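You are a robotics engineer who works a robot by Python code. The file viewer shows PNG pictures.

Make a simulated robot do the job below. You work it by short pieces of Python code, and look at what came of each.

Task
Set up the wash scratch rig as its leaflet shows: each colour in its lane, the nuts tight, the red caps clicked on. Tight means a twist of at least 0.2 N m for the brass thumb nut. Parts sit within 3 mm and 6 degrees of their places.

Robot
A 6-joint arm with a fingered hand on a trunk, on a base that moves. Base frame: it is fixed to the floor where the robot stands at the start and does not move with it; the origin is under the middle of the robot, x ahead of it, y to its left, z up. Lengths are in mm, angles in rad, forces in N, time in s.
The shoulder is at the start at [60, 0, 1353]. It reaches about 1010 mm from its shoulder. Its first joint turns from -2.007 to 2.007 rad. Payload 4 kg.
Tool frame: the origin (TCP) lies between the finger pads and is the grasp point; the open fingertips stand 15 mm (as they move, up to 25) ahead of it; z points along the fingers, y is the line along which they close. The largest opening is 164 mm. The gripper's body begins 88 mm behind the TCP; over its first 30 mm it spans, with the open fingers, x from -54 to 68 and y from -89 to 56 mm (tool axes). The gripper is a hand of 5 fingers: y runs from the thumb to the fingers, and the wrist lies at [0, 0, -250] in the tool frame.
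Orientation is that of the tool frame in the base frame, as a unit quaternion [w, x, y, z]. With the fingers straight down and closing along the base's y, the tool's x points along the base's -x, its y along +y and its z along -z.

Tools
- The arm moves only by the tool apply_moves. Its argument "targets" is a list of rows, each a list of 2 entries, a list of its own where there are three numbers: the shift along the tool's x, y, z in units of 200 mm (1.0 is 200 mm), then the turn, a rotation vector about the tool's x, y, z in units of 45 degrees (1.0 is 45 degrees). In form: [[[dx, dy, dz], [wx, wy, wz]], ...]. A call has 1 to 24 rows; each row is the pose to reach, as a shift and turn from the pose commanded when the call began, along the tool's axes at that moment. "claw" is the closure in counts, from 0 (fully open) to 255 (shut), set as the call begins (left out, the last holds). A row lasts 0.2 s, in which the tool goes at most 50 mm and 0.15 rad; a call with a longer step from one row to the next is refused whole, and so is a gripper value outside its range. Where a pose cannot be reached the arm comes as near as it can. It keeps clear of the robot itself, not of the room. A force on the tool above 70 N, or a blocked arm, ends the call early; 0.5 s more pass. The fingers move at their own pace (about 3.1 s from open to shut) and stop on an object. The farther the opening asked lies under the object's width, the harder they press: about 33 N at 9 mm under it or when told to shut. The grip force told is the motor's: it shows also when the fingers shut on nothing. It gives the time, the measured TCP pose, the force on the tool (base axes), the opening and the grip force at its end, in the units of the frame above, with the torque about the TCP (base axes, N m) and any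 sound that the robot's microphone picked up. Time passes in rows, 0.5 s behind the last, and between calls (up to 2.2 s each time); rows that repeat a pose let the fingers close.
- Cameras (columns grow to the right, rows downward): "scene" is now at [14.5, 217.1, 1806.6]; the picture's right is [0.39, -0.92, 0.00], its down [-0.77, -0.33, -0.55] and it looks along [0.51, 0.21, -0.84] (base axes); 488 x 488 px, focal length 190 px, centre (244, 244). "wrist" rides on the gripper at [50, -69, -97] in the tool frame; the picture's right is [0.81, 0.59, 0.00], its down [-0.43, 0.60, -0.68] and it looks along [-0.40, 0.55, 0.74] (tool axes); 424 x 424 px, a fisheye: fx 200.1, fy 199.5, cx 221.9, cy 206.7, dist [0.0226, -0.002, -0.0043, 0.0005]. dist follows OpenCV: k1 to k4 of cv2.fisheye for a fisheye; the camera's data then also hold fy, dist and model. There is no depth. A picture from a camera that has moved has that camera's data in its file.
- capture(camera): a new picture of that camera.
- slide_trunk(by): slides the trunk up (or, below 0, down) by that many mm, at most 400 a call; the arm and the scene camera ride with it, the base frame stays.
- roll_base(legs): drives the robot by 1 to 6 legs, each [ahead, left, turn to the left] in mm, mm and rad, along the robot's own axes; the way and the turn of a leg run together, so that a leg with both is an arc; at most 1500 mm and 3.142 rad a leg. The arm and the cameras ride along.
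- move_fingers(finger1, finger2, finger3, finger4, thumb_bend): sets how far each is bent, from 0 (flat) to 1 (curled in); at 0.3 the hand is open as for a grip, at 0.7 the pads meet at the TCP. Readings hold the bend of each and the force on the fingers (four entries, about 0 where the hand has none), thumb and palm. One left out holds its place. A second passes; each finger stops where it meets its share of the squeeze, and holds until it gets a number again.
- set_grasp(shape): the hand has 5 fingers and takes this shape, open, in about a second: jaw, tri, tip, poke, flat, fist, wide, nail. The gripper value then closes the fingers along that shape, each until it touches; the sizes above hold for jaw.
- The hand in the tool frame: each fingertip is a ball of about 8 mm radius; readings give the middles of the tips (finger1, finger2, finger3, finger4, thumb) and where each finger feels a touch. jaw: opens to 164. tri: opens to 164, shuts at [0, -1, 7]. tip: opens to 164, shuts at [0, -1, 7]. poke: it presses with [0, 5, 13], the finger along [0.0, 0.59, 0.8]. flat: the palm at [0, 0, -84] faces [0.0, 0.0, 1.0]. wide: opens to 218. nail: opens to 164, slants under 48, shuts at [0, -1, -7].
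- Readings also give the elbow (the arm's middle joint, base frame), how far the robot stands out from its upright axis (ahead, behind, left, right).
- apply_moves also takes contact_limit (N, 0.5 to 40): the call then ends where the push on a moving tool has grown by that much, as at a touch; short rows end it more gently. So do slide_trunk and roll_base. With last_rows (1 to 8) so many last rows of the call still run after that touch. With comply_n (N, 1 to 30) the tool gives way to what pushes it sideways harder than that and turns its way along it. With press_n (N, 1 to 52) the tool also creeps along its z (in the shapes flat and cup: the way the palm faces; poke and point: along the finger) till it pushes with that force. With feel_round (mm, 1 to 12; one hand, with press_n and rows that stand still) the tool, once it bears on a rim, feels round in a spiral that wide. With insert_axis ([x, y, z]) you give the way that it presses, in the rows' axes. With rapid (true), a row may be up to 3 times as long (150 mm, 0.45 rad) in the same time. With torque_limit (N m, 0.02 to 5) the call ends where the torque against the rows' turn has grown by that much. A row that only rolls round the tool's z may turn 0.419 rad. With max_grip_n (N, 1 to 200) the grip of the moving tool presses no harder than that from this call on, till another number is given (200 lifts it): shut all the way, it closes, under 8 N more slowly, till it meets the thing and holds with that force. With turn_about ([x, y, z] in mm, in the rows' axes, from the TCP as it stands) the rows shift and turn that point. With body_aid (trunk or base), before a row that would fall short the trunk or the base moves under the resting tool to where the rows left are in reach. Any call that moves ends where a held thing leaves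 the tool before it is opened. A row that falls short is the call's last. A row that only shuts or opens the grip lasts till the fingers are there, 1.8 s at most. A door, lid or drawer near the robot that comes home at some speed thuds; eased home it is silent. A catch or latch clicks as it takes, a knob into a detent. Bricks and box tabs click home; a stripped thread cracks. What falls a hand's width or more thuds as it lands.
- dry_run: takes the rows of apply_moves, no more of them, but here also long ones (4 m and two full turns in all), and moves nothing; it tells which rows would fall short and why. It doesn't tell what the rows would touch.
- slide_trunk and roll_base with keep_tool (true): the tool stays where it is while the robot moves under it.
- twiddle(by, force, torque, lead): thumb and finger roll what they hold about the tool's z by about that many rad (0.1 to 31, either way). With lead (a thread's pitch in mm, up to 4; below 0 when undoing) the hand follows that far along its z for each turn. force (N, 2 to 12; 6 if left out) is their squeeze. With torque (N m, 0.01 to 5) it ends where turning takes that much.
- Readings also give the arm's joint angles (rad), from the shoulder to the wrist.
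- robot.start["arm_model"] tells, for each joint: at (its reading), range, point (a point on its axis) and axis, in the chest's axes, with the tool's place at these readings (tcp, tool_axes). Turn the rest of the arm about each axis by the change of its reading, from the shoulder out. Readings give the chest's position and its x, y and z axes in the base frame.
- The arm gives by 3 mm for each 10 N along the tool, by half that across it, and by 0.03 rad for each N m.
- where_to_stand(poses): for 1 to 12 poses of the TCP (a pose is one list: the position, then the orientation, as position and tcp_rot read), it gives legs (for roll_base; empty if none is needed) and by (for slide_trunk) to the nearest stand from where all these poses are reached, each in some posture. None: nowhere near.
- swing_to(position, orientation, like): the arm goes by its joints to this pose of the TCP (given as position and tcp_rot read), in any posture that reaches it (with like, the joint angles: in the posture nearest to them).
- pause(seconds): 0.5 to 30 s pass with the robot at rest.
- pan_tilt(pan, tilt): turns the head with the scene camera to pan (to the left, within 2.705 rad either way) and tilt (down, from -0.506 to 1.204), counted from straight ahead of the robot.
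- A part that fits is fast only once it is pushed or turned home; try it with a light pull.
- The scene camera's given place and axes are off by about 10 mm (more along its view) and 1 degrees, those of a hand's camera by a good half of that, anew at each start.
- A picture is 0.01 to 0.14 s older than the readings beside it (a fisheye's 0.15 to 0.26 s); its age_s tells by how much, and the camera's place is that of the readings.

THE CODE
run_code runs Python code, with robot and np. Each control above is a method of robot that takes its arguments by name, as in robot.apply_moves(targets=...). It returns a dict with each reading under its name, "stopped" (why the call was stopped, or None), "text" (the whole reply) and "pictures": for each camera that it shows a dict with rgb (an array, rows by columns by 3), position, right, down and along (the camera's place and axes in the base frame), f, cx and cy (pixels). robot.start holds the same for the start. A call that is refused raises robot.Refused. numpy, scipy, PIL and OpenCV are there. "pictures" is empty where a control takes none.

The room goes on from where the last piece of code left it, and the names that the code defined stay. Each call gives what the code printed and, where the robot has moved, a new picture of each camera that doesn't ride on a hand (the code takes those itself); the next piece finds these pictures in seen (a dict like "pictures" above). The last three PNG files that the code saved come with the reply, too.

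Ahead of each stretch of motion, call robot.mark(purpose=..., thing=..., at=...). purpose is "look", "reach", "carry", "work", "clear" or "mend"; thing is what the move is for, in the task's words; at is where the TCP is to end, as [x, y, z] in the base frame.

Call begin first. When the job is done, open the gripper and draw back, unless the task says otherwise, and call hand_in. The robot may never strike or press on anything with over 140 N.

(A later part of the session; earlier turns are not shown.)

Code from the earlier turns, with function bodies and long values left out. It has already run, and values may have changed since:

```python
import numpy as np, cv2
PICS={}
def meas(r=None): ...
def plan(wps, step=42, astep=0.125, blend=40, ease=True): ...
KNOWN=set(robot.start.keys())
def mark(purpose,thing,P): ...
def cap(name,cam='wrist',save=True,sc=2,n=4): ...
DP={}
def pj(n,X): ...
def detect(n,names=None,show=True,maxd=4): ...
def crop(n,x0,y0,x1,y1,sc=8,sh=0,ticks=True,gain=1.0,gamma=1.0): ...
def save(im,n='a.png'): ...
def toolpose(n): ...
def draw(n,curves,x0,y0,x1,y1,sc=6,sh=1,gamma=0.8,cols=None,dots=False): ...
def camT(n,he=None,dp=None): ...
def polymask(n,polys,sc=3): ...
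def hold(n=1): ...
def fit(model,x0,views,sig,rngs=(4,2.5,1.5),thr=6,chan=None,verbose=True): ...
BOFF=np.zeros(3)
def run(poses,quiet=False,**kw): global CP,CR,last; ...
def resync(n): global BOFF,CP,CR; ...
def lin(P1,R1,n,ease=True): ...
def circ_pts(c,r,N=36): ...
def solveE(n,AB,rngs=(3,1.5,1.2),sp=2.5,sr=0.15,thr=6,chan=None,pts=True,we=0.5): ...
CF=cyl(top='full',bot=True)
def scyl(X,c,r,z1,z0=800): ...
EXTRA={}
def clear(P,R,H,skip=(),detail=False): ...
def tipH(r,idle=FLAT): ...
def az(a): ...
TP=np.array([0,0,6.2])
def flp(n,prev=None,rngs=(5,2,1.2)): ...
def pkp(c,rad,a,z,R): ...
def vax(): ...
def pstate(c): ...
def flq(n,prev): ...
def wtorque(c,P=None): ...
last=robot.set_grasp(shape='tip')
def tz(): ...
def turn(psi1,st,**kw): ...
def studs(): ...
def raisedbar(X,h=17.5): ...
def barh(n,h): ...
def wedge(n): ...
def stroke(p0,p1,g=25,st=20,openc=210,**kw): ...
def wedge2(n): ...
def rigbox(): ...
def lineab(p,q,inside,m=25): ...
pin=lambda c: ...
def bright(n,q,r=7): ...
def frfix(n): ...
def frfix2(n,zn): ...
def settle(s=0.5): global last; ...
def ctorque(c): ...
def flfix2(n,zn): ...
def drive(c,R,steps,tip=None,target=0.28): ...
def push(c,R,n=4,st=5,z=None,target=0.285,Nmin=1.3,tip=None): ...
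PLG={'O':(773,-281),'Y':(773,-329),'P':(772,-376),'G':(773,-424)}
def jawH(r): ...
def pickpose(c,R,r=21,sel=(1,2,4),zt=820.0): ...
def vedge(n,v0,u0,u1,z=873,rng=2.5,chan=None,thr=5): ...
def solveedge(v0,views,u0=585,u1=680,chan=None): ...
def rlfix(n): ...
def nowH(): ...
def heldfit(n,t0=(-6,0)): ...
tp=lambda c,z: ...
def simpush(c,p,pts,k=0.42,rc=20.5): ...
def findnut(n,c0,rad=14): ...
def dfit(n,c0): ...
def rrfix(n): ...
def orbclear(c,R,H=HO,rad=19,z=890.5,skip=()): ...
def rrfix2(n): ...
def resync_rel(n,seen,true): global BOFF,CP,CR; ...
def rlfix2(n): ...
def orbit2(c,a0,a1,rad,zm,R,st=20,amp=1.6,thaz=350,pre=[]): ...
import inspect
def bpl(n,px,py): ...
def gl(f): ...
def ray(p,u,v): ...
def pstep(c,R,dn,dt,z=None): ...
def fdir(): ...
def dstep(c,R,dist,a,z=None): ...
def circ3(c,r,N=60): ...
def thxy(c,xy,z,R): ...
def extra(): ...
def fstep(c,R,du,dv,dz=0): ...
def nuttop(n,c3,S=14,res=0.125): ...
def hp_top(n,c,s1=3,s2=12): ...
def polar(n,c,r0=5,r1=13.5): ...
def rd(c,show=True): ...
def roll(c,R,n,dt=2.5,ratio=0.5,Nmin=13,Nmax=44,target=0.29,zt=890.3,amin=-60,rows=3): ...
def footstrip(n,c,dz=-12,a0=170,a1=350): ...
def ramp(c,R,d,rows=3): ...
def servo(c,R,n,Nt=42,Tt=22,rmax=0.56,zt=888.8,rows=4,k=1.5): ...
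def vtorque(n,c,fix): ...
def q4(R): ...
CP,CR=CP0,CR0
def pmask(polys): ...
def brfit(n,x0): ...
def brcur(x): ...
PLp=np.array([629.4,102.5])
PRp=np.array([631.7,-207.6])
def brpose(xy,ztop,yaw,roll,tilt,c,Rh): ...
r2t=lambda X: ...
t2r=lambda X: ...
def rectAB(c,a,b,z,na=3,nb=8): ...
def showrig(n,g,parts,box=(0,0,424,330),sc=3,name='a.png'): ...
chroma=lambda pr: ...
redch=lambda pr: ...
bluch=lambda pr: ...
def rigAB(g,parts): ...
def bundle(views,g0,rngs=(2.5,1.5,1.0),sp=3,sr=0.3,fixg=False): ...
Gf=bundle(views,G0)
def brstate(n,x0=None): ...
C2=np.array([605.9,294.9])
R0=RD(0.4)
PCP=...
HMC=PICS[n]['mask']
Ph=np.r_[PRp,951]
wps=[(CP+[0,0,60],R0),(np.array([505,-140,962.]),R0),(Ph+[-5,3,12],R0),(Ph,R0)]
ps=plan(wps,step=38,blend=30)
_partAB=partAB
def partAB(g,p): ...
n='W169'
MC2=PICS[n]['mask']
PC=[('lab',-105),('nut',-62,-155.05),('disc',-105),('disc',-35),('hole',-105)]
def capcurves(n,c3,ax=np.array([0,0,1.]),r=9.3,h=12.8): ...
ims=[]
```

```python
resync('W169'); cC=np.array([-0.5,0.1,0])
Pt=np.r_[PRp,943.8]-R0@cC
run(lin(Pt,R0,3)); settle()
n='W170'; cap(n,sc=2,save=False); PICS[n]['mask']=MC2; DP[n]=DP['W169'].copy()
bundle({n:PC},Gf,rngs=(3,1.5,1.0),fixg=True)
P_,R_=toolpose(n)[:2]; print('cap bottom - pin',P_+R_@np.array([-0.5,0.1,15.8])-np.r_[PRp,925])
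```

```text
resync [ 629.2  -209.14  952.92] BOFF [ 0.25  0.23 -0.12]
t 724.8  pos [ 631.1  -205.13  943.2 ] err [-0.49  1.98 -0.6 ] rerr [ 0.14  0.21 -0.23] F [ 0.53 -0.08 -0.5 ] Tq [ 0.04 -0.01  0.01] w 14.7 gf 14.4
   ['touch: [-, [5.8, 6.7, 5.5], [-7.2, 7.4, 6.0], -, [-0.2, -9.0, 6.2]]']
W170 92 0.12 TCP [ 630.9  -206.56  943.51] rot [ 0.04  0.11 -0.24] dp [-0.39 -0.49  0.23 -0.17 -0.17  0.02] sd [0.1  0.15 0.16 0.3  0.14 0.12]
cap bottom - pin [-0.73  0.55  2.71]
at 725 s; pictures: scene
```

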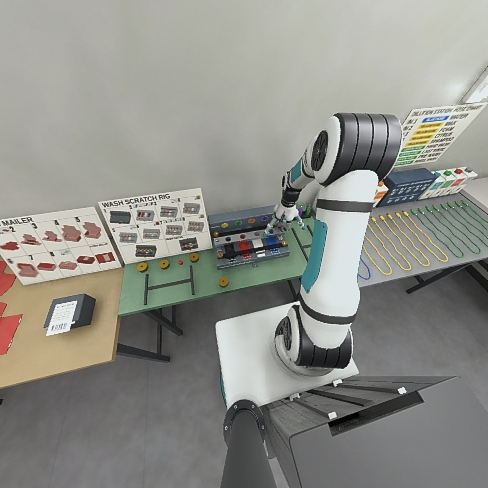

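```python
resync('W170')
Pt=np.r_[PRp,943.8]-R0@cC
mark('work','red cap',np.r_[Pt[:2],931.3])
run([(np.r_[Pt[:2],z_],R0) for z_ in (942.3,941,939.5,938,936.5,935,933.5,932,931)],contact_limit=4,max_grip_n=25)
print(CP,meas()[0]-BOFF,last['fingertips'])
```

```text
resync [ 630.9  -206.56  943.51] BOFF [ 0.34  1.47 -0.31]
t 727.9 STOP pos [ 630.99 -206.1   933.2 ] err [-0.61  1.   -0.31] rerr [-0.1  -0.06  0.03] F [-1.13  2.41  0.4 ] Tq [0.01 0.02 0.02] w 14.5 gf 22.4
   ['touch: [-, [5.2, 6.8, 5.4], [-7.1, 8.6, 5.8], -, [-1.6, -8.9, 5.2]]', "stopped in row 9: the force on the tool changed by as much as was asked; the commanded pose now lies on the row's line, as far along as the tool got"]
[ 631.6  -207.1   933.51] [ 630.65 -207.58  933.51] [[89.1, -28.3, 5.6], [8.0, 10.9, 6.5], [-8.8, 12.1, 5.2], [-98.4, -32.5, 0.4], [-0.4, -12.6, 6.1]]
at 728 s; pictures: scene
```

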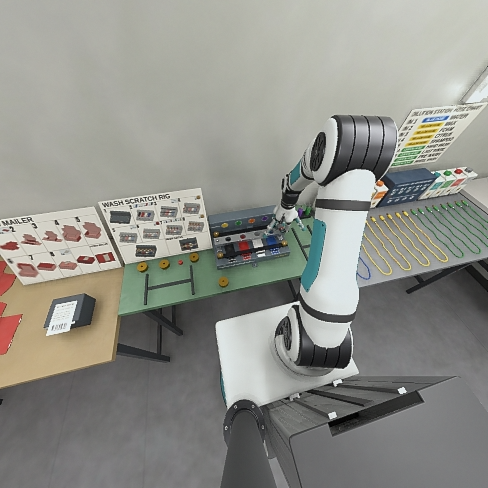

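```python
P0=CP+[-0.4,0.8,0]
run([(P0-[0,0,d],R0) for d in (1.5,3,4.5,6,7.5,9)],contact_limit=20)
print(last['text'])
```

```text
t 730.0 STOP pos [ 631.35 -206.08  931.5 ] err [ 0.07  0.38 -0.82] rerr [-0.1  -0.06  0.03] F [-0.35  1.37  2.5 ] Tq [ 0.    0.   -0.01] w 15.3 gf 24.7
   ['touch: [-, [6.6, 6.7, 5.3], [-6.0, 8.6, 6.3], -, [-1.9, -9.4, 5.0]]', "stopped in row 6: the force on the tool changed by as much as was asked; the commanded pose now lies on the row's line, as far along as the tool got"]
time: 730.0
position: [648.2, 144.6, 931.5]
tcp_rot: [0.001, 0.492, 0.871, 0.0]
ft_force: [-1.0, 1.0, 2.5]
wrist_torque: [0.0, 0.0, -0.01]
gripper_width: 15.3
finger_force: 24.7
shape: tip
bend: [0.27, 0.68, 0.67, 0.17, 0.66]
finger forces: [0.0, 15.7, 15.6, 0.1, 26.9, 0.0]
fingertips: [[89.1, -28.3, 5.6], [8.0, 10.0, 6.5], [-7.1, 12.2, 6.1], [-98.4, -32.5, 0.4], [-0.4, -12.6, 6.1]]
touch: [-, [6.6, 6.7, 5.3], [-6.0, 8.6, 6.3], -, [-1.9, -9.4, 5.0]]
joint angles: [0.297, 0.56, 0.0, 1.88, 0.002, 0.7, -0.283]
elbow: [368.2, 69.9, 1465.8]
joints allow a turn about the tool's z of: [3.316, -2.618]
trunk travel left (down, up): [-716.0, 274.0]
robot x, y, heading: [105.9, -23.2, 0.556]
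stands out: [608.0, 334.0, 315.0, 308.0]
chest position: [105.0, -18.0, 1188.1]
chest axes: [[0.8488, 0.5287, -0.0011], [-0.5287, 0.8488, -0.0005], [0.0007, 0.001, 1.0]]
head pan, tilt: [-0.25, 0.949]
stopped in row 6: the force on the tool changed by as much as was asked; the commanded pose now lies on the row's line, as far along as the tool got
at 730 s; pictures: scene
```

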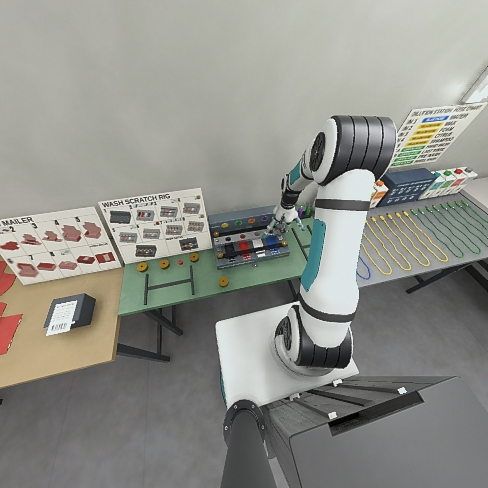

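```python
settle()
n='W171'; cap(n,sc=2); PICS[n]['mask']=MC2; DP[n]=DP['W170'].copy()
bundle({n:PC},Gf,rngs=(3,1.5,1.0),fixg=True)
ims=[]
for n_ in ['W170','W171']:
    P_,R_=toolpose(n_)[:2]; c3=P_+R_@np.array([-0.5,0.1,3.0]); print(c3)
    ims.append(draw(n_,capcurves(n_,c3),198,155,244,215,sc=12,gamma=0.65))
save(np.concatenate(ims,1),'b.png')
```

```text
W171 88 0.13 TCP [ 632.07 -207.11  931.07] rot [-0.04 -0.04  0.1 ] dp [-0.13 -0.69 -0.38  0.01 -0.03  0.14] sd [0.09 0.11 0.16 0.29 0.15 0.12]
[ 630.99 -207.06  940.51]
[ 632.18 -207.61  928.07]
at 730 s; pictures: scene, W171.png, b.png
```

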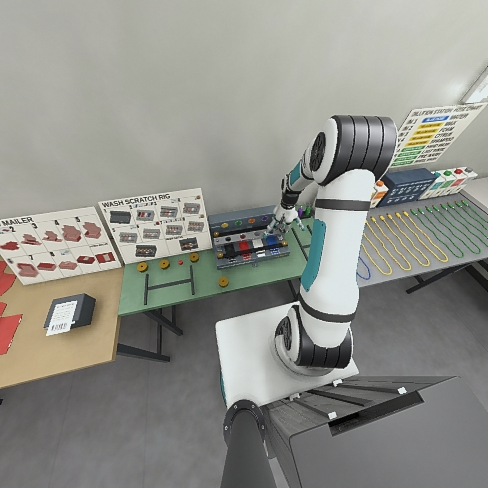

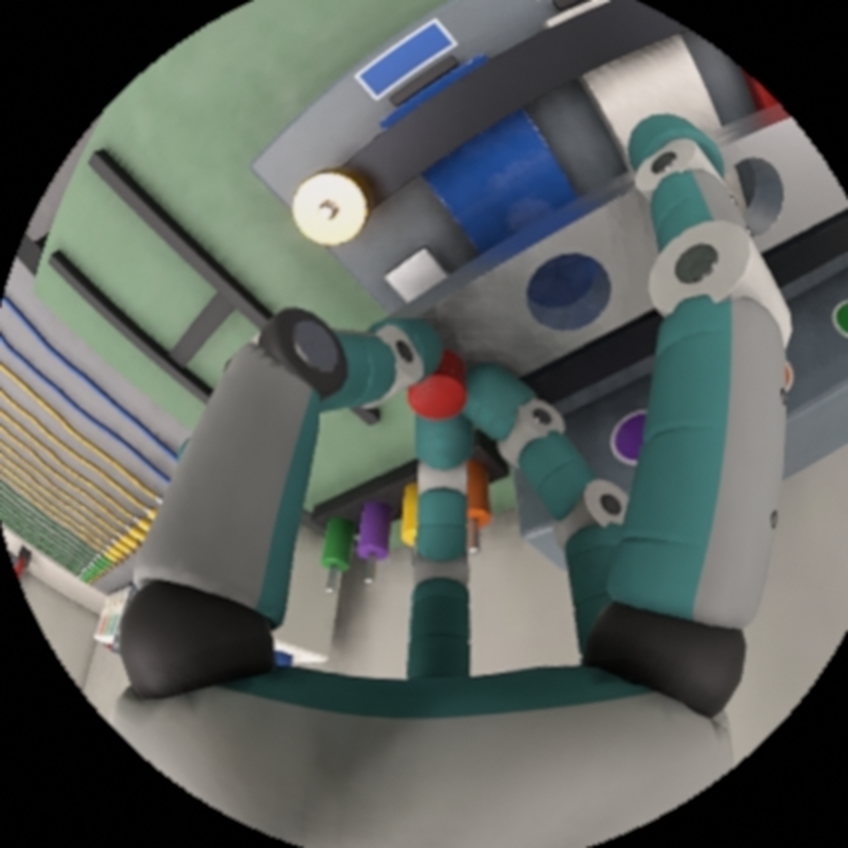

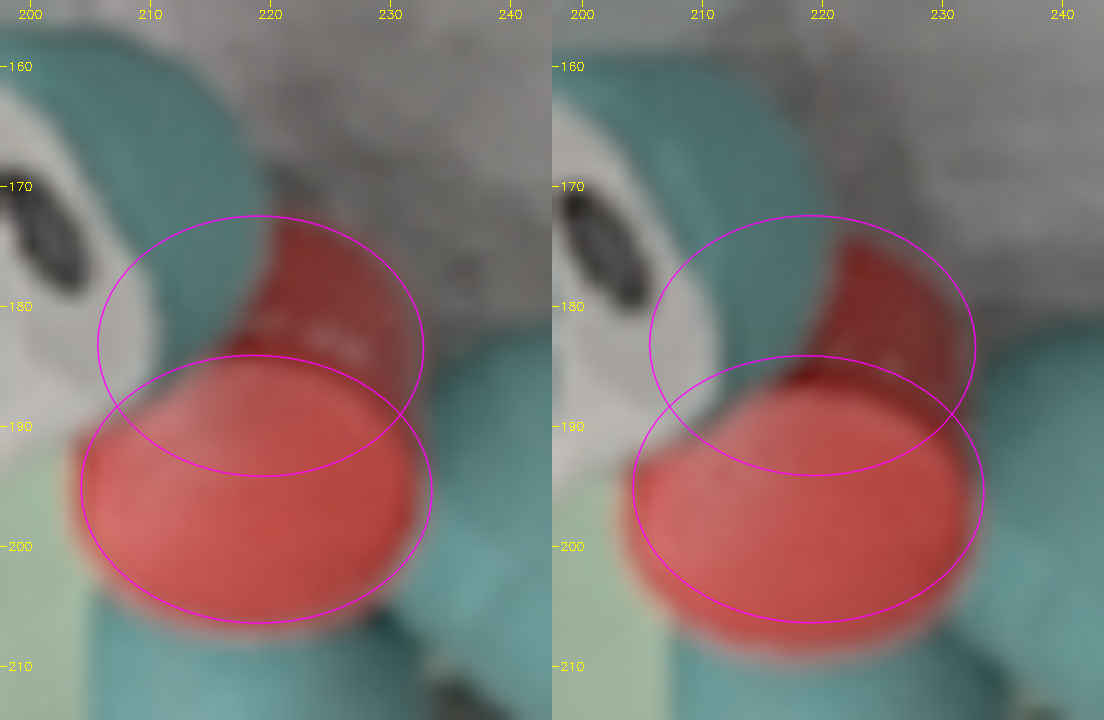

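```python
print(KNOWN)
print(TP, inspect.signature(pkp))
H8=tipH(8); print([np.round(H8[0][H8[2]==k][[0,-1]],1) for k in (5,8,14)])
```

```text
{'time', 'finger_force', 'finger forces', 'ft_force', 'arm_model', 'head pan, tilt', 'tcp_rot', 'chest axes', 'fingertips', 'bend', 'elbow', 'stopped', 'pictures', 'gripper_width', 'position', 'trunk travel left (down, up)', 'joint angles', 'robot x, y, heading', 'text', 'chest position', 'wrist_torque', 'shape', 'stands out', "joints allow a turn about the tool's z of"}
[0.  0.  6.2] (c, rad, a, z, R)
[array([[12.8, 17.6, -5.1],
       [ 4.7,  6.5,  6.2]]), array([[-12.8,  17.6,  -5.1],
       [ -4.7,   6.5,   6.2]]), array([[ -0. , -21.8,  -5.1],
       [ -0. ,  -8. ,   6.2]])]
at 730 s; pictures: none, as the robot has not moved
```

```python
resync('W171')
Pq=np.r_[PRp+[0,0],948.5]
run([(CP,R0),(CP+[0,0,1],R0),(np.r_[Pq[:2],940],R0),(Pq,R0)],claw=214)
run([(Pq,R0),(Pq,R0)],claw=255,max_grip_n=30)
print(last['fingertips'])
run([(Pq-[0,0,d],R0) for d in (1.5,3,4.5,6,8,10,12,14,16,18)],contact_limit=32)
print(last['text'])
```

```text
resync [ 632.07 -207.11  931.07] BOFF [-0.86  0.99  0.43]
t 731.7  pos [ 631.51 -205.02  947.2 ] err [-0.19  2.58 -1.3 ] rerr [-0.1  -0.06  0.03] F [-0.41 -0.69  0.5 ] Tq [-0.02  0.   -0.01] w 28.5 gf 0.0
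t 733.4  pos [ 632.46 -205.    947.5 ] err [ 0.76  2.6  -1.  ] rerr [-0.14 -0.21  0.13] F [1.38 1.16 5.  ] Tq [ 0.01 -0.04  0.04] w 0.0 gf 5.3
   ['mean force: [0.35, 0.37, 1.13]', 'touch: [-, [1.9, 1.5, 9.4], -, -, -]']
[[108.4, -34.8, -8.0], [5.8, 3.8, 10.4], [-6.1, 6.1, 6.0], [-108.0, -35.5, -6.0], [0.1, -5.6, 5.5]]
t 736.0 STOP pos [ 636.27 -208.18  947.7 ] err [ 4.57 -0.58  0.43] rerr [-0.17 -0.63  0.03] F [-0.27 -0.07  4.9 ] Tq [0.02 0.01 0.01] w 0.0 gf 8.3
   ['heard: snap', "stopped in row 10: the force on the tool changed by as much as was asked; the commanded pose now lies on the row's line, as far along as the tool got"]
time: 736.0
position: [653.5, 145.3, 947.7]
tcp_rot: [0.004, 0.492, 0.871, 0.004]
ft_force: [-0.2, -0.2, 4.9]
wrist_torque: [0.01, 0.02, 0.01]
gripper_width: 0.0
finger_force: 8.3
shape: tip
bend: [0.11, 0.68, 0.7, 0.1, 0.7]
finger forces: [0.1, 0.1, 0.0, 0.0, 0.0, 0.0]
fingertips: [[107.3, -35.2, -6.2], [5.3, 2.6, 10.4], [-6.5, 3.8, 7.4], [-107.0, -35.4, -5.4], [0.4, -6.9, 5.7]]
joint angles: [0.295, 0.529, 0.0, 1.878, 0.0, 0.724, -0.281]
elbow: [357.3, 68.3, 1474.5]
joints allow a turn about the tool's z of: [3.316, -2.618]
trunk travel left (down, up): [-716.0, 274.0]
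robot x, y, heading: [106.0, -23.3, 0.556]
stands out: [609.0, 333.0, 315.0, 308.0]
chest position: [105.1, -18.1, 1187.8]
chest axes: [[0.8489, 0.5286, -0.0012], [-0.5286, 0.8489, -0.0005], [0.0008, 0.001, 1.0]]
head pan, tilt: [-0.25, 0.949]
heard: snap
stopped in row 10: the force on the tool changed by as much as was asked; the commanded pose now lies on the row's line, as far along as the tool got
at 736 s; pictures: scene
```

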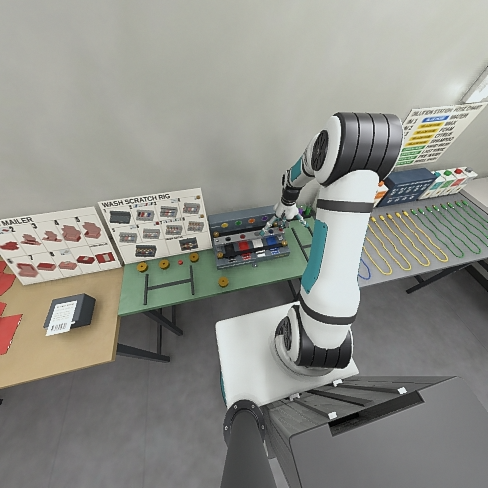

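```python
n='W172'; cap(n,sc=2); PICS[n]['mask']=MC2; DP[n]=DP['W171'].copy()
bundle({n:PC},Gf,rngs=(3,1.5,1.0),fixg=True)
save(draw(n,capcurves(n,np.r_[PRp,928.4]),190,145,254,215,sc=12,gamma=0.65),'b.png')
```

```text
W172 100 0.13 TCP [ 635.44 -207.51  948.22] rot [-0.27 -0.6   0.02] dp [-0.85 -0.27 -0.35 -0.23 -0.03  0.02] sd [0.11 0.16 0.17 0.29 0.14 0.1 ]
at 736 s; pictures: W172.png, b.png
```

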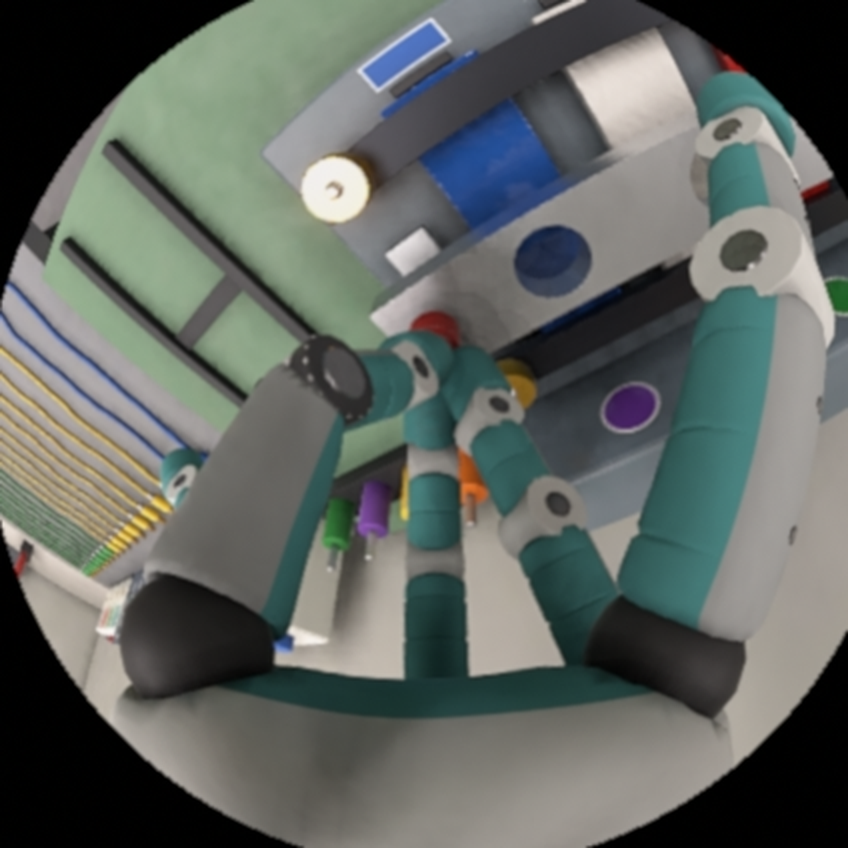

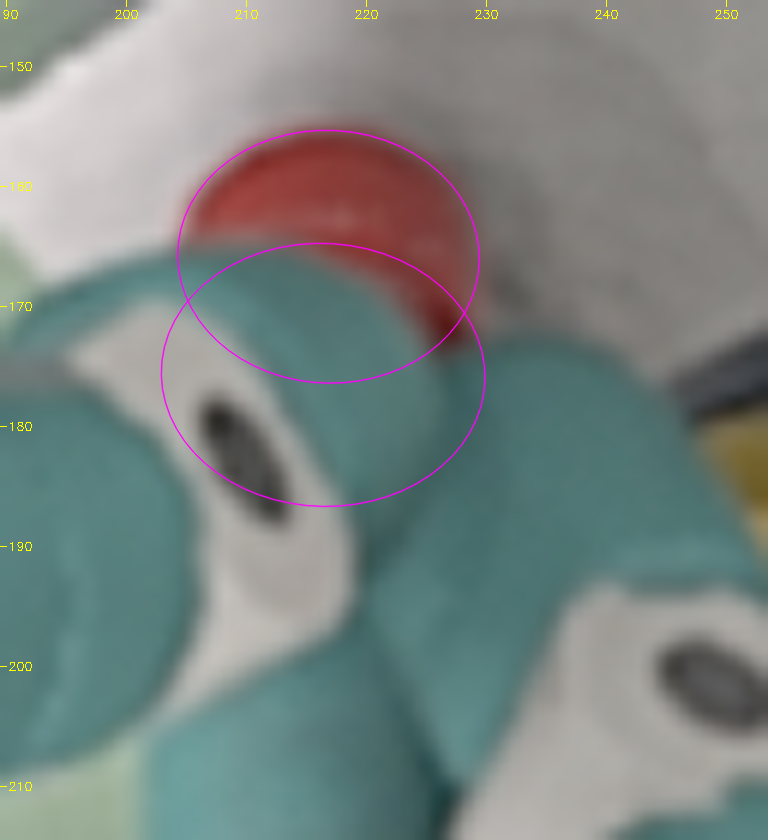

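```python
resync('W172')
EXTRA.pop('c1',None); EXTRA['capR']=lambda X: scyl(X,PRp,9.4,928.6)
Pc=np.r_[C2,835.5]
print(clear(Pc,R0,tipH(22),skip=('c2','table'),detail=True),clear(Pc,R0,tipH(22),skip=('c2','table')),clear(Pc,R0,tipH(15,idle=(90,5)),skip=('c2','table')))
wps=[(CP+[-3,8,24],R0),(np.array([610,270,968.]),R0),(np.r_[C2,925],R0),(np.r_[C2,862],R0)]
ps=plan(wps,step=45,blend=25)
print([round(float(clear(P_,R_,tipH(22))),1) for P_,R_ in ps])
mark('reach','red cap',Pc)
run(ps,claw=208); settle()
n='W173'; cap(n,sc=2)
```

```text
resync [ 635.44 -207.51  948.22] BOFF [ 0.82 -0.68 -0.52]
{} 17.814448752633705 1.6278742944474356
[23.1, 34.4, 41.5, 41.1, 40.7, 40.3, 39.9, 29.7, 30.2, 53.5, 62.9, 66.7, 64.4, 47.3, 27.5, 17.8]
t 739.7  pos [606.82 295.63 859.8 ] err [ 0.92  0.73 -2.2 ] rerr [0.1  0.06 0.03] F [-0.    0.58  0.2 ] Tq [ 0.02 -0.    0.01] w 29.2 gf 0.0
at 740 s; pictures: scene, W173.png
```

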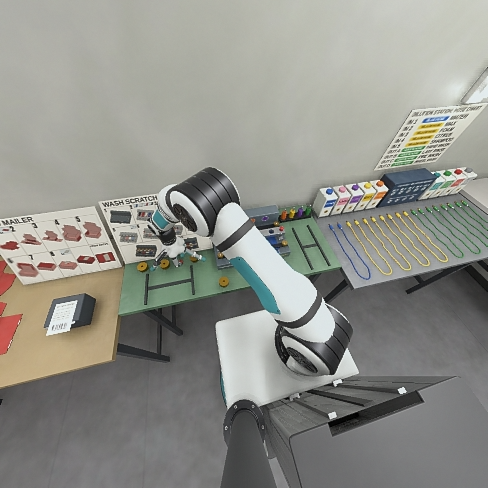

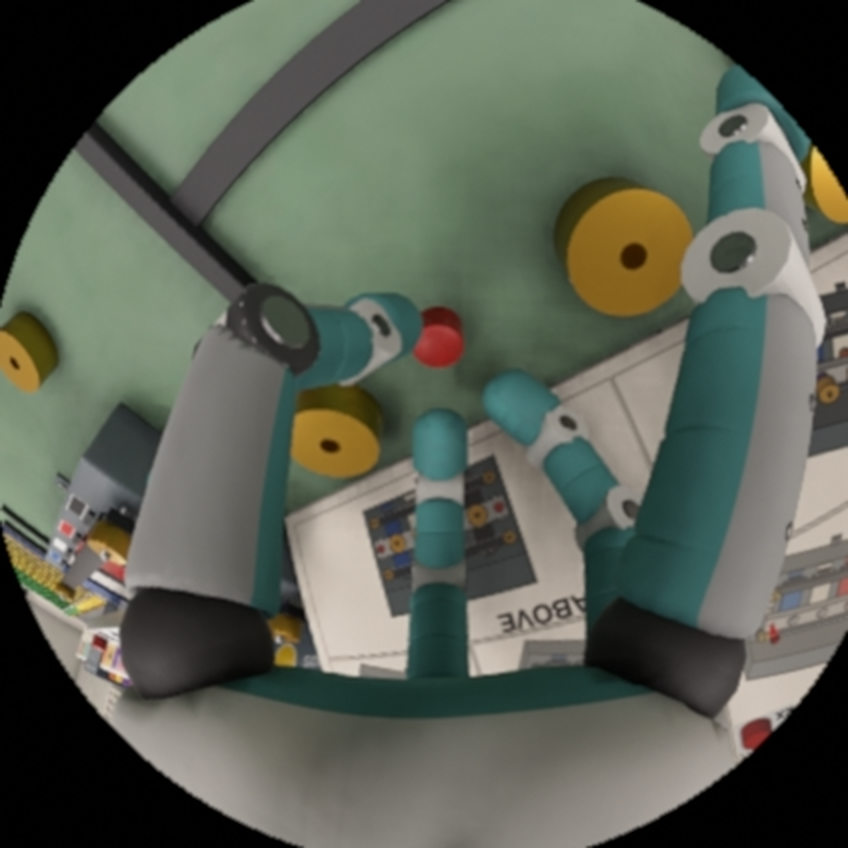

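```python
P208=[[(115,848),(120,600),(130,570),(200,360),(232,300),(265,282),(305,300),(345,305),(385,290),(420,300),(424,330),(395,360),(340,388),(300,395),(280,620),(275,670),(410,675),(412,425),(440,405),(470,425),(470,672),(585,672),(575,540),(530,460),(485,415),(483,385),(510,368),(545,378),(590,425),(645,505),(690,320),(680,265),(705,215),(700,130),(715,85),(740,62),(810,130),(848,330),(848,848)]]
n='W173'; polymask(n,P208,sc=2); HM208=PICS[n]['mask']; DP[n]=DP['W160'].copy()
print(detect(n,['w1','w2','w4'],maxd=5,show=False))
solveE(n,[circ_pts(np.array([616.9,228,839.5]),22.5,48),circ_pts(np.array([608.7,369.2,839.5]),22.5,48),circ_pts(np.array([461.2,109.1,839.5]),22.5,48)])
xc2=fit(CF,np.r_[C2,832.5,9.45,12.8],[n],[5,5,0,0.1,0.3],rngs=(4,2,1.2),chan=redch); print('rel',xc2[:3]-toolpose(n)[0])
save(draw(n,capcurves(n,xc2[:3])+[circ3(np.array([616.9,228,839.5]),22.5),circ3(np.array([608.7,369.2,839.5]),22.5)],135,80,360,250,sc=5),'a.png')
```

```text
['w1', 'w2', 'w4']
W173 TCP [607.41 295.2  860.51] rot [ 0.23 -0.05  0.26] off [ 1.51  0.3  -1.49] sd [0.13 0.12 0.16] edges 103 0.35 {'w1': 0.4, 'w2': 0.1, 'w4': 0.5}
x [606.34 294.7  832.5    9.54  12.84] sd [0.1  0.09 0.   0.06 0.22] [('W173', 90, 0.08)]
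rel [ -1.07  -0.5  -28.01]
at 740 s; pictures: a.png
```

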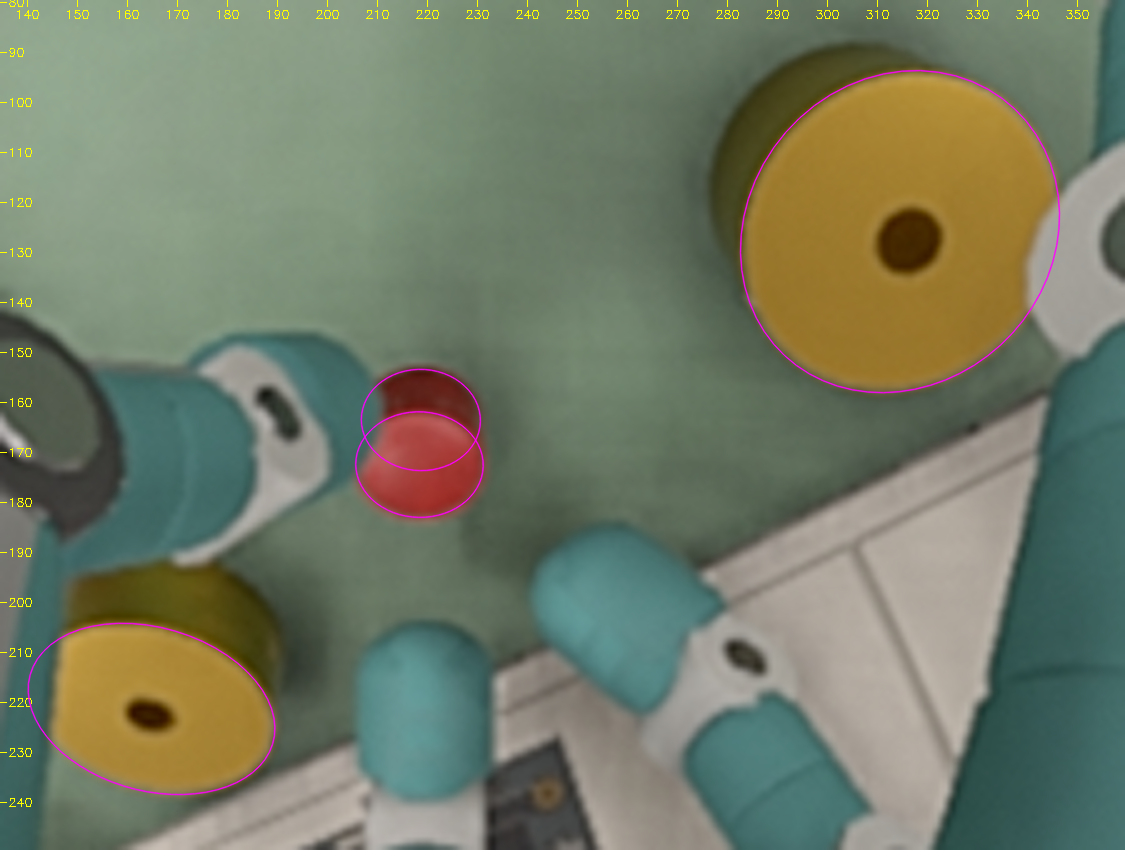

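```python
resync(n); C2=xc2[:2].copy()
P0=CP.copy(); zs=[854,847,841,837.5,835.6]
run([(np.r_[C2+(P0[:2]-C2)*max(0,1-(P0[2]-z_)/12),z_],R0) for z_ in zs],contact_limit=4)
if not last['stopped']:
    run(hold(5),claw=255,max_grip_n=14); print(last['fingertips'],last['finger forces'])
    n='W174'; cap(n,sc=2,save=False); DP[n]=DP['W173'].copy()
    P_,R_=toolpose(n)[:2]; save(draw(n,capcurves(n,P_+R_@np.array([-0.5,0.1,3.0])),198,155,244,215,sc=12,gamma=0.65),'a.png')
```

```text
resync [607.41 295.2  860.51] BOFF [-0.52  0.15 -0.61]
t 741.9  pos [602.9  296.67 837.2 ] err [-3.44  1.97  1.6 ] rerr [ 0.16 -0.04  0.03] F [0.74 0.26 0.6 ] Tq [ 0.   -0.01 -0.01] w 28.9 gf 0.0
   ['touch: [-, -, [-12.7, 16.8, 15.7], -, -]']
t 743.6  pos [602.66 296.46 836.9 ] err [-3.68  1.76  1.3 ] rerr [0.1  0.06 0.03] F [ 0.11 -0.41  0.4 ] Tq [-0.02  0.    0.  ] w 13.2 gf 14.0
   ['mean force: [0.47, -0.13, 1.23]', 'touch: [-, [6.0, 8.1, 5.2], [-5.0, 8.4, 6.3], -, [0.1, -9.3, 4.8]]']
[[101.1, -33.6, -1.2], [9.5, 11.6, 6.4], [-8.8, 12.1, 6.9], [-101.1, -32.8, -1.0], [-0.1, -13.2, 6.0]] [0.0, 8.5, 8.5, 0.1, 13.9, 0.0]
at 744 s; pictures: scene, a.png
```

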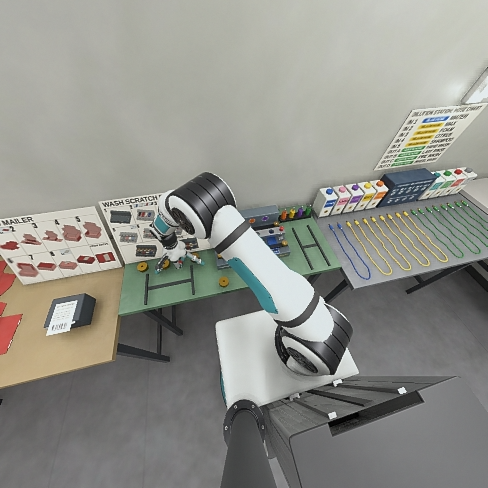

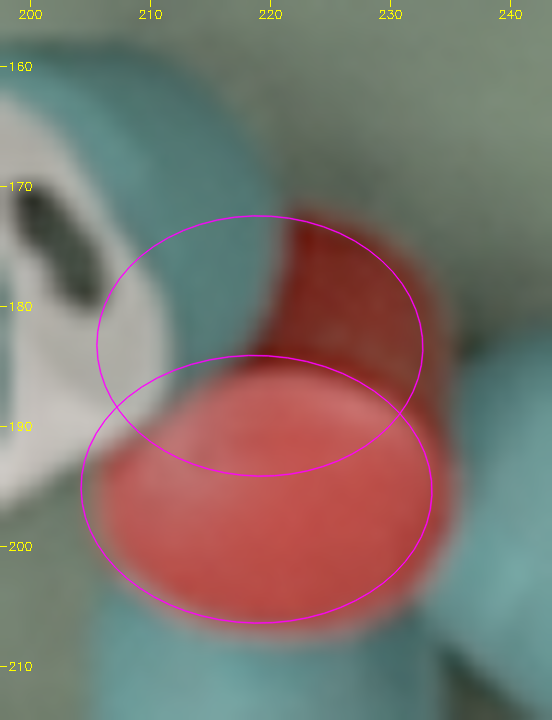

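```python
EXTRA.pop('c2',None); cC=np.array([0.6,1.0,0])
Ph=np.r_[PLp,948]-R0@cC
mark('carry','red cap',np.r_[Ph[:2],933])
wps=[(CP+[0,0,70],R0),(np.array([615,240,962.]),R0),(Ph+[-1,5,13],R0),(Ph,R0)]
ps=plan(wps,step=38,blend=30)
print([round(float(clear(P_,R_,tipH(15,idle=(95,3)))),1) for P_,R_ in ps])
run(ps); settle(); print(last['fingertips'],last['finger forces'])
n='W175'; cap(n,sc=2)
```

```text
[7.0, 30.1, 56.8, 54.6, 43.1, 38.5, 37.1, 23.0, 16.9, 10.0]
t 746.1  pos [626.62 104.07 948.9 ] err [-1.79  2.17  0.9 ] rerr [-0.16  0.04 -0.54] F [-0.07  0.27 -0.7 ] Tq [ 0.03 -0.02  0.01] w 13.2 gf 14.1
   ['touch: [-, [6.2, 8.2, 5.8], [-5.4, 8.7, 4.9], -, [-0.4, -7.8, 4.8]]']
[[89.5, -29.0, 5.3], [9.5, 11.6, 6.4], [-8.8, 12.1, 6.9], [-89.4, -28.4, 4.8], [-0.1, -13.2, 6.0]] [0.1, 8.0, 8.2, 0.1, 13.7, 0.0]
at 747 s; pictures: scene, W175.png
```

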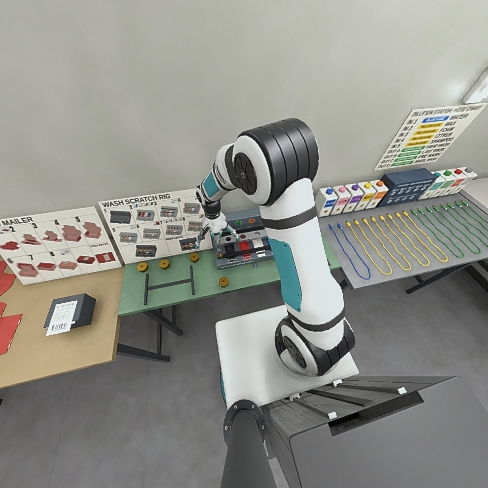

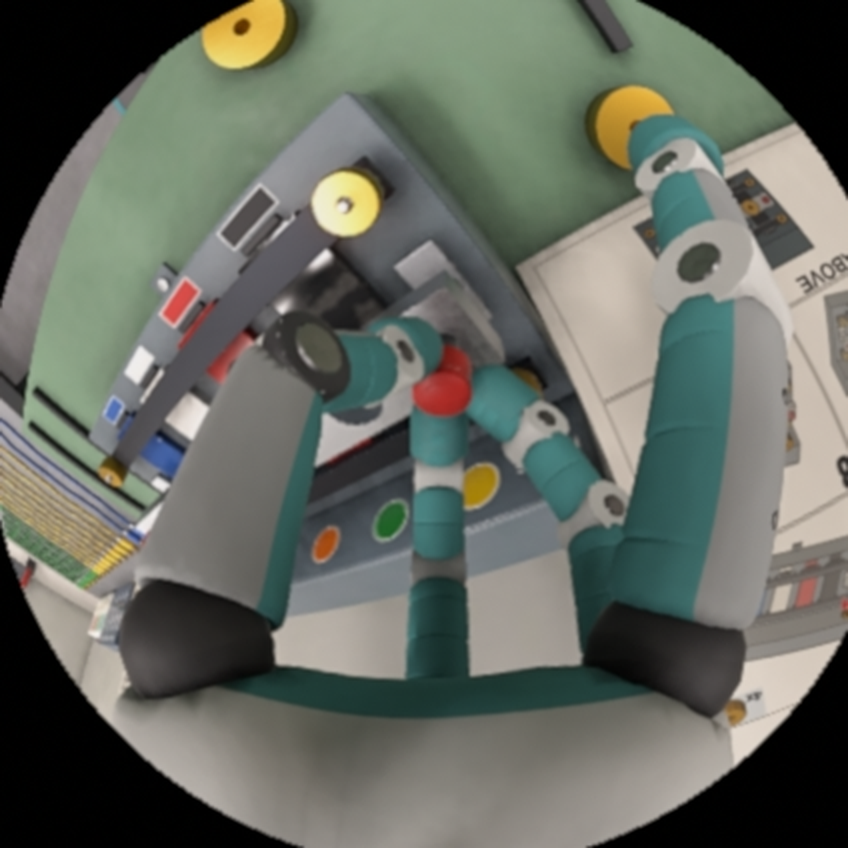

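```python
n='W175'; PICS[n]['mask']=MC2; DP[n]=DP['W174'].copy()
PD=[('lab',35),('lab',-35),('lab',-105),('nut',-62,155.05),('nut',-62,-155.05),('disc',105),('disc',35),('disc',-35)]
bundle({n:PD},Gf,rngs=(3,2,1.5,1.0),fixg=True)
showrig(n,Gf,PD+[('post',155.05)],box=(40,60,300,300),sc=4)
P_,R_=toolpose(n)[:2]; print('cap bottom - pin',P_+R_@np.r_[cC[:2],15.8]-np.r_[PLp,925])
save(draw(n,capcurves(n,P_+R_@np.r_[cC[:2],3.0])+[circ3(np.r_[PLp,915.5],5.3)],198,155,244,215,sc=12,gamma=0.65),'b.png')
```

```text
W175 152 0.14 TCP [626.94 103.23 948.13] rot [-0.31  0.02 -0.3 ] dp [-0.15 -0.27 -0.85 -0.22  0.01  0.34] sd [0.12 0.11 0.37 0.15 0.14 0.06]
cap bottom - pin [-1.47  1.25  7.33]
at 747 s; pictures: a.png, b.png
```

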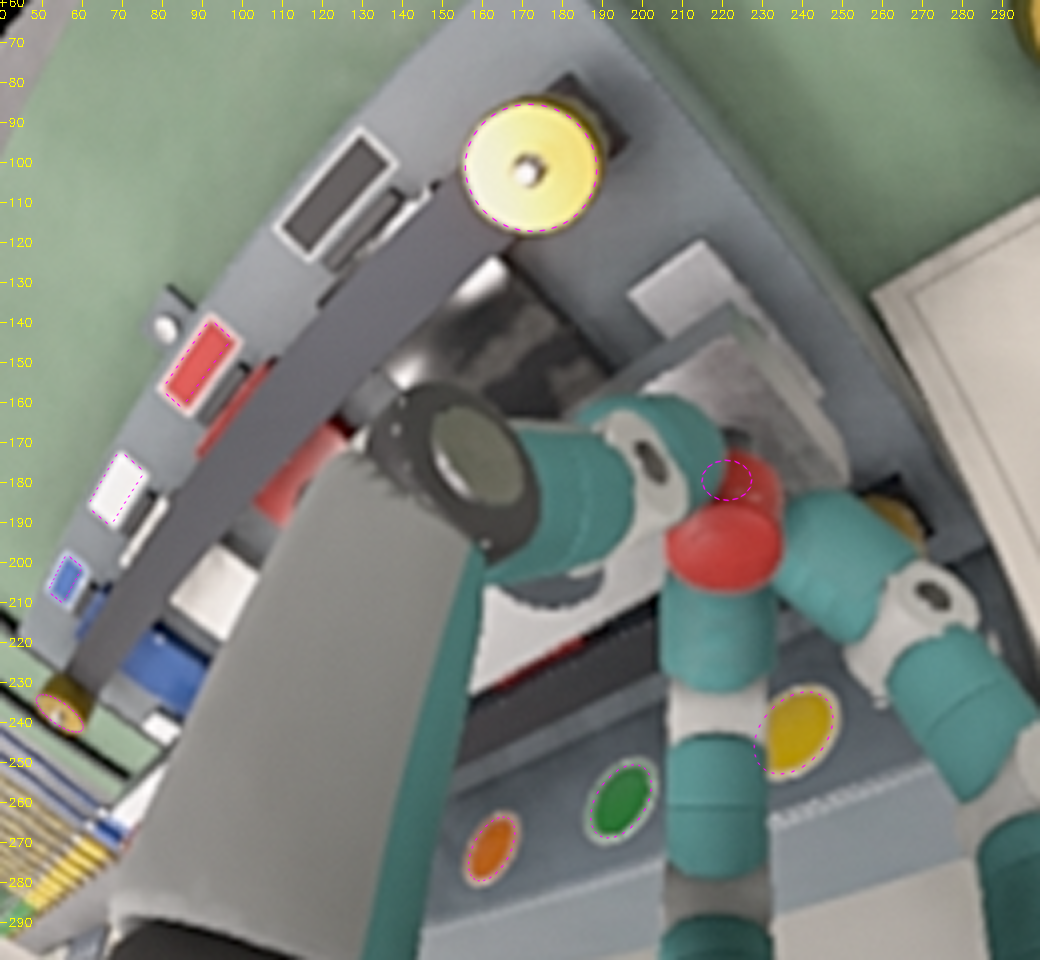

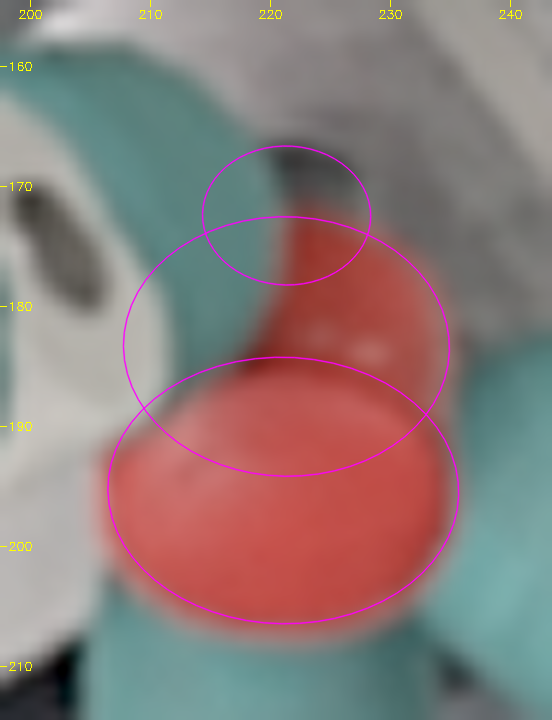

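```python
resync('W175')
Pt=np.r_[PLp,943.8]-R0@cC
run(lin(Pt,R0,2)); settle()
n='W176'; cap(n,sc=2,save=False); PICS[n]['mask']=MC2; DP[n]=DP['W175'].copy()
bundle({n:PD},Gf,rngs=(3,1.5,1.0),fixg=True)
P_,R_=toolpose(n)[:2]; e_=P_+R_@np.r_[cC[:2],15.8]-np.r_[PLp,925]; print('cap bottom - pin',e_)
if np.hypot(*e_[:2])<1.3:
    resync(n); mark('work','red cap',np.r_[Pt[:2],932])
    run([(np.r_[Pt[:2],z_],R0) for z_ in (942.3,941,939.5,938,936.5,935,933.5,932,931)],contact_limit=5)
    print(CP,meas()[0]-BOFF)
```

```text
resync [626.94 103.23 948.13] BOFF [-0.96  0.74  0.57]
t 747.2  pos [627.73 101.43 944.2 ] err [-0.68 -0.46  0.4 ] rerr [0.26 0.01 0.03] F [-0.25 -0.43 -0.1 ] Tq [-0.    0.04 -0.02] w 13.2 gf 13.8
   ['touch: [-, [5.4, 8.2, 4.7], [-4.9, 7.9, 4.7], -, [0.5, -8.5, 4.8]]']
W176 152 0.22 TCP [626.98 101.2  944.99] rot [0.14 0.01 0.22] dp [ 0.08 -0.91 -0.41 -0.2   0.04  0.33] sd [0.12 0.1  0.36 0.15 0.14 0.05]
cap bottom - pin [-1.43 -0.65  4.19]
at 748 s; pictures: scene
```

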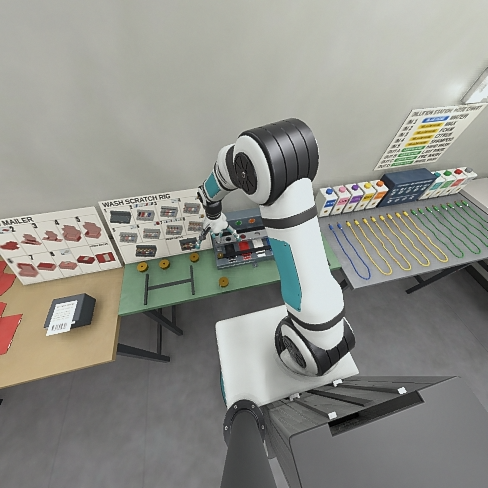

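```python
resync(n); mark('work','red cap',np.r_[Pt[:2],932])
run([(np.r_[Pt[:2],z_],R0) for z_ in (943.8,942.3,941,939.5,938,936.5,935,933.5,932,931)],contact_limit=5)
print(CP,meas()[0]-BOFF)
```

```text
resync [626.98 101.2  944.99] BOFF [-0.06  1.41  0.11]
t 750.5 STOP pos [630.08 103.64 933.1 ] err [1.68 1.75 0.11] rerr [ 0.21 -0.14  0.03] F [ 0.95 -1.73  1.6 ] Tq [ 0.01 -0.02  0.  ] w 12.4 gf 14.3
   ['touch: [-, [5.9, 7.3, 5.3], [-5.0, 8.4, 7.0], -, [-0.1, -9.9, 5.3]]', "stopped in row 10: the force on the tool changed by as much as was asked; the commanded pose now lies on the row's line, as far along as the tool got"]
[628.4  101.89 932.99] [630.15 102.23 932.99]
at 751 s; pictures: scene
```

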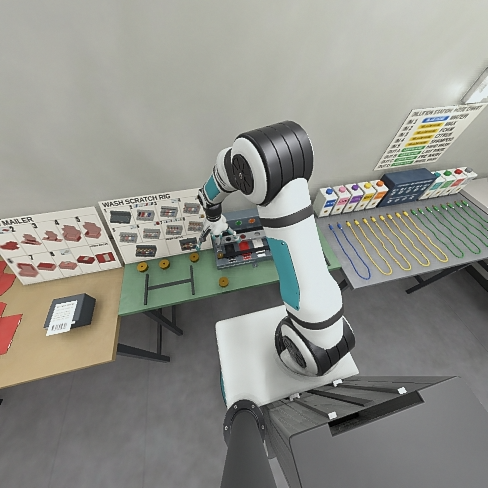

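```python
Pq=np.r_[PLp+[-1.5,-1.5],951]
run([(CP,R0),(CP+[0,0,1],R0),(np.r_[CP[:2],941],R0),(Pq,R0)],claw=214)
run([(Pq,R0),(Pq,R0)],claw=255,max_grip_n=30)
print(last['fingertips'])
run([(Pq-[0,0,d],R0) for d in (2,4,6,8,10,12,14,16,18,20.5)],contact_limit=32)
print(last['fingertips'],last.get('heard'))
n='W177'; cap(n,sc=2,save=False); PICS[n]['mask']=MC2; DP[n]=DP['W176'].copy()
bundle({n:PD},Gf,rngs=(3,1.5,1.0),fixg=True)
save(draw(n,capcurves(n,np.r_[PLp,928.4]),185,140,255,215,sc=11,gamma=0.65),'b.png')
```

```text
t 752.6  pos [626.5  100.53 950.1 ] err [-1.4  -0.47 -0.9 ] rerr [0.26 0.01 0.03] F [0.11 0.98 0.1 ] Tq [-0.04 -0.    0.05] w 28.5 gf 0.1
t 754.5  pos [627.07 102.87 951.8 ] err [-0.83  1.87  0.8 ] rerr [ 0.21 -0.14  0.03] F [1.13 0.73 2.5 ] Tq [0.04 0.   0.02] w 0.0 gf 6.2
   ['mean force: [0.25, 0.21, 0.96]']
[[110.6, -36.7, -8.2], [6.4, 5.3, 9.4], [-5.9, 4.1, 10.2], [-108.9, -36.3, -6.6], [0.3, -5.9, 7.0]]
t 757.2 STOP pos [633.57 102.27 948.5 ] err [5.67 1.27 0.11] rerr [ 0.51 -0.89  0.03] F [ 0.04 -0.72  3.4 ] Tq [-0.02  0.01  0.03] w 0.0 gf 9.2
   ['heard: snap', "stopped in row 10: the force on the tool changed by as much as was asked; the commanded pose now lies on the row's line, as far along as the tool got"]
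[[100.8, -33.2, -2.1], [5.7, 4.0, 8.5], [-5.7, 2.8, 10.0], [-100.9, -32.6, -2.7], [0.3, -5.9, 7.0]] snap
W177 141 0.22 TCP [633.17 102.06 948.58] rot [ 0.36 -0.97  0.21] dp [-0.42  0.47 -0.18 -0.25 -0.04  0.34] sd [0.14 0.11 0.36 0.15 0.17 0.06]
at 757 s; pictures: scene, b.png
```

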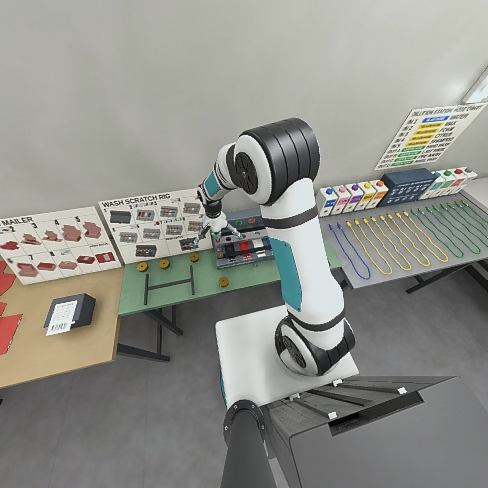

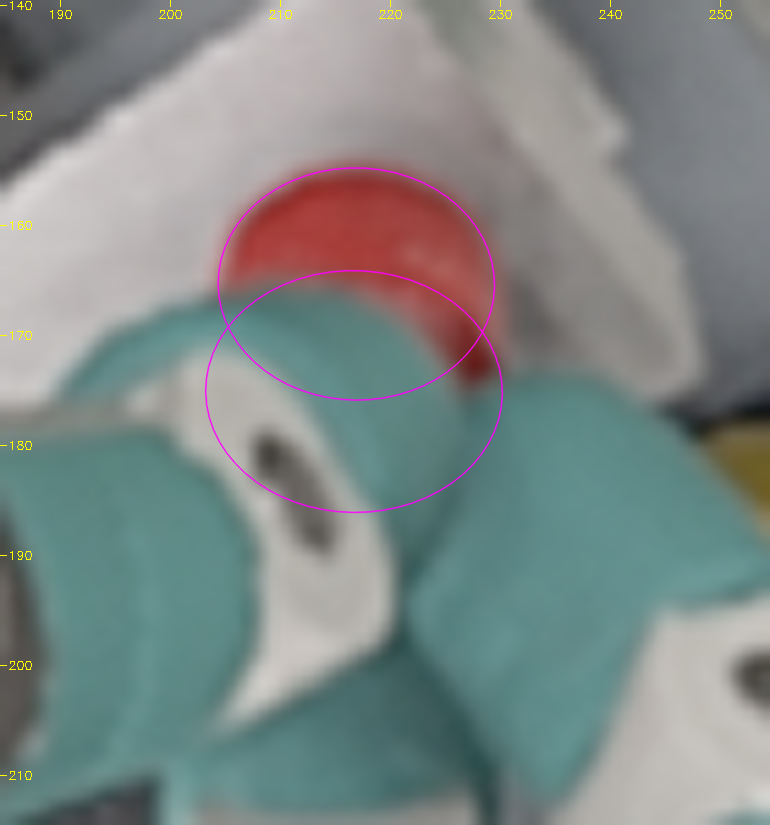

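```python
resync('W177'); EXTRA['capL']=lambda X: scyl(X,PLp,9.4,928.6)
print(PLG)
save(crop('W172',130,200,290,340,sc=7,gamma=0.7),'a.png')
save(crop('W171',130,200,290,340,sc=7,gamma=0.7),'b.png')
for k_ in PICS:
    if not k_.startswith('W'): continue
    try:
        o,M=camT(k_); X=np.array([773,-352,870.]); d=X-o; a_=np.degrees(np.arccos(d@M[:,2]/np.linalg.norm(d)))
        if np.linalg.norm(d)<380 and a_<62: print(k_,np.round(o),round(np.linalg.norm(d)),np.round(pj(k_,X)))
    except Exception as e: pass
```

```text
resync [633.17 102.06 948.58] BOFF [ 0.41  0.21 -0.08]
{'O': (773, -281), 'Y': (773, -329), 'P': (772, -376), 'G': (773, -424)}
W1 [ 582. -221. 1163.] 373 [75. 79.]
W21 [ 475. -283.  946.] 315 [304. 312.]
W22 [ 473. -279.  927.] 314 [304. 325.]
W23 [ 473. -279.  949.] 319 [301. 311.]
W30 [ 545. -335.  945.] 240 [330. 289.]
W31 [ 543. -333.  926.] 238 [335. 306.]
W37 [ 619. -319.  945.] 174 [281. 274.]
W38 [654. -24. 976.] 364 [410. 253.]
W39 [656. -26. 964.] 359 [412. 259.]
W40 [655. -25. 962.] 360 [412. 261.]
W97 [ 503. -157. 1014.] 363 [222. 287.]
W98 [ 504. -161. 1011.] 358 [223. 288.]
W99 [ 504. -159.  995.] 354 [224. 297.]
W100 [ 588. -187. 1003.] 281 [391. 126.]
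W101 [ 588. -187. 1000.] 280 [393. 127.]
W102 [ 599. -186.  995.] 271 [390. 131.]
W103 [ 596. -191.  994.] 269 [392. 129.]
W104 [ 598. -186.  992.] 271 [390. 138.]
W111 [ 578. -128. 1000.] 324 [375. 246.]
W132 [ 626. -274. 1006.] 215 [ 51. 112.]
W133 [ 632. -273. 1003.] 210 [ 50. 109.]
W134 [ 631. -273.  987.] 200 [ 37. 118.]
W169 [ 563. -159. 1046.] 335 [202. 256.]
W170 [ 566. -157. 1038.] 330 [200. 262.]
W171 [ 567. -158. 1025.] 323 [199. 268.]
W172 [ 569. -158. 1041.] 330 [198. 257.]
at 757 s; pictures: a.png, b.png
```

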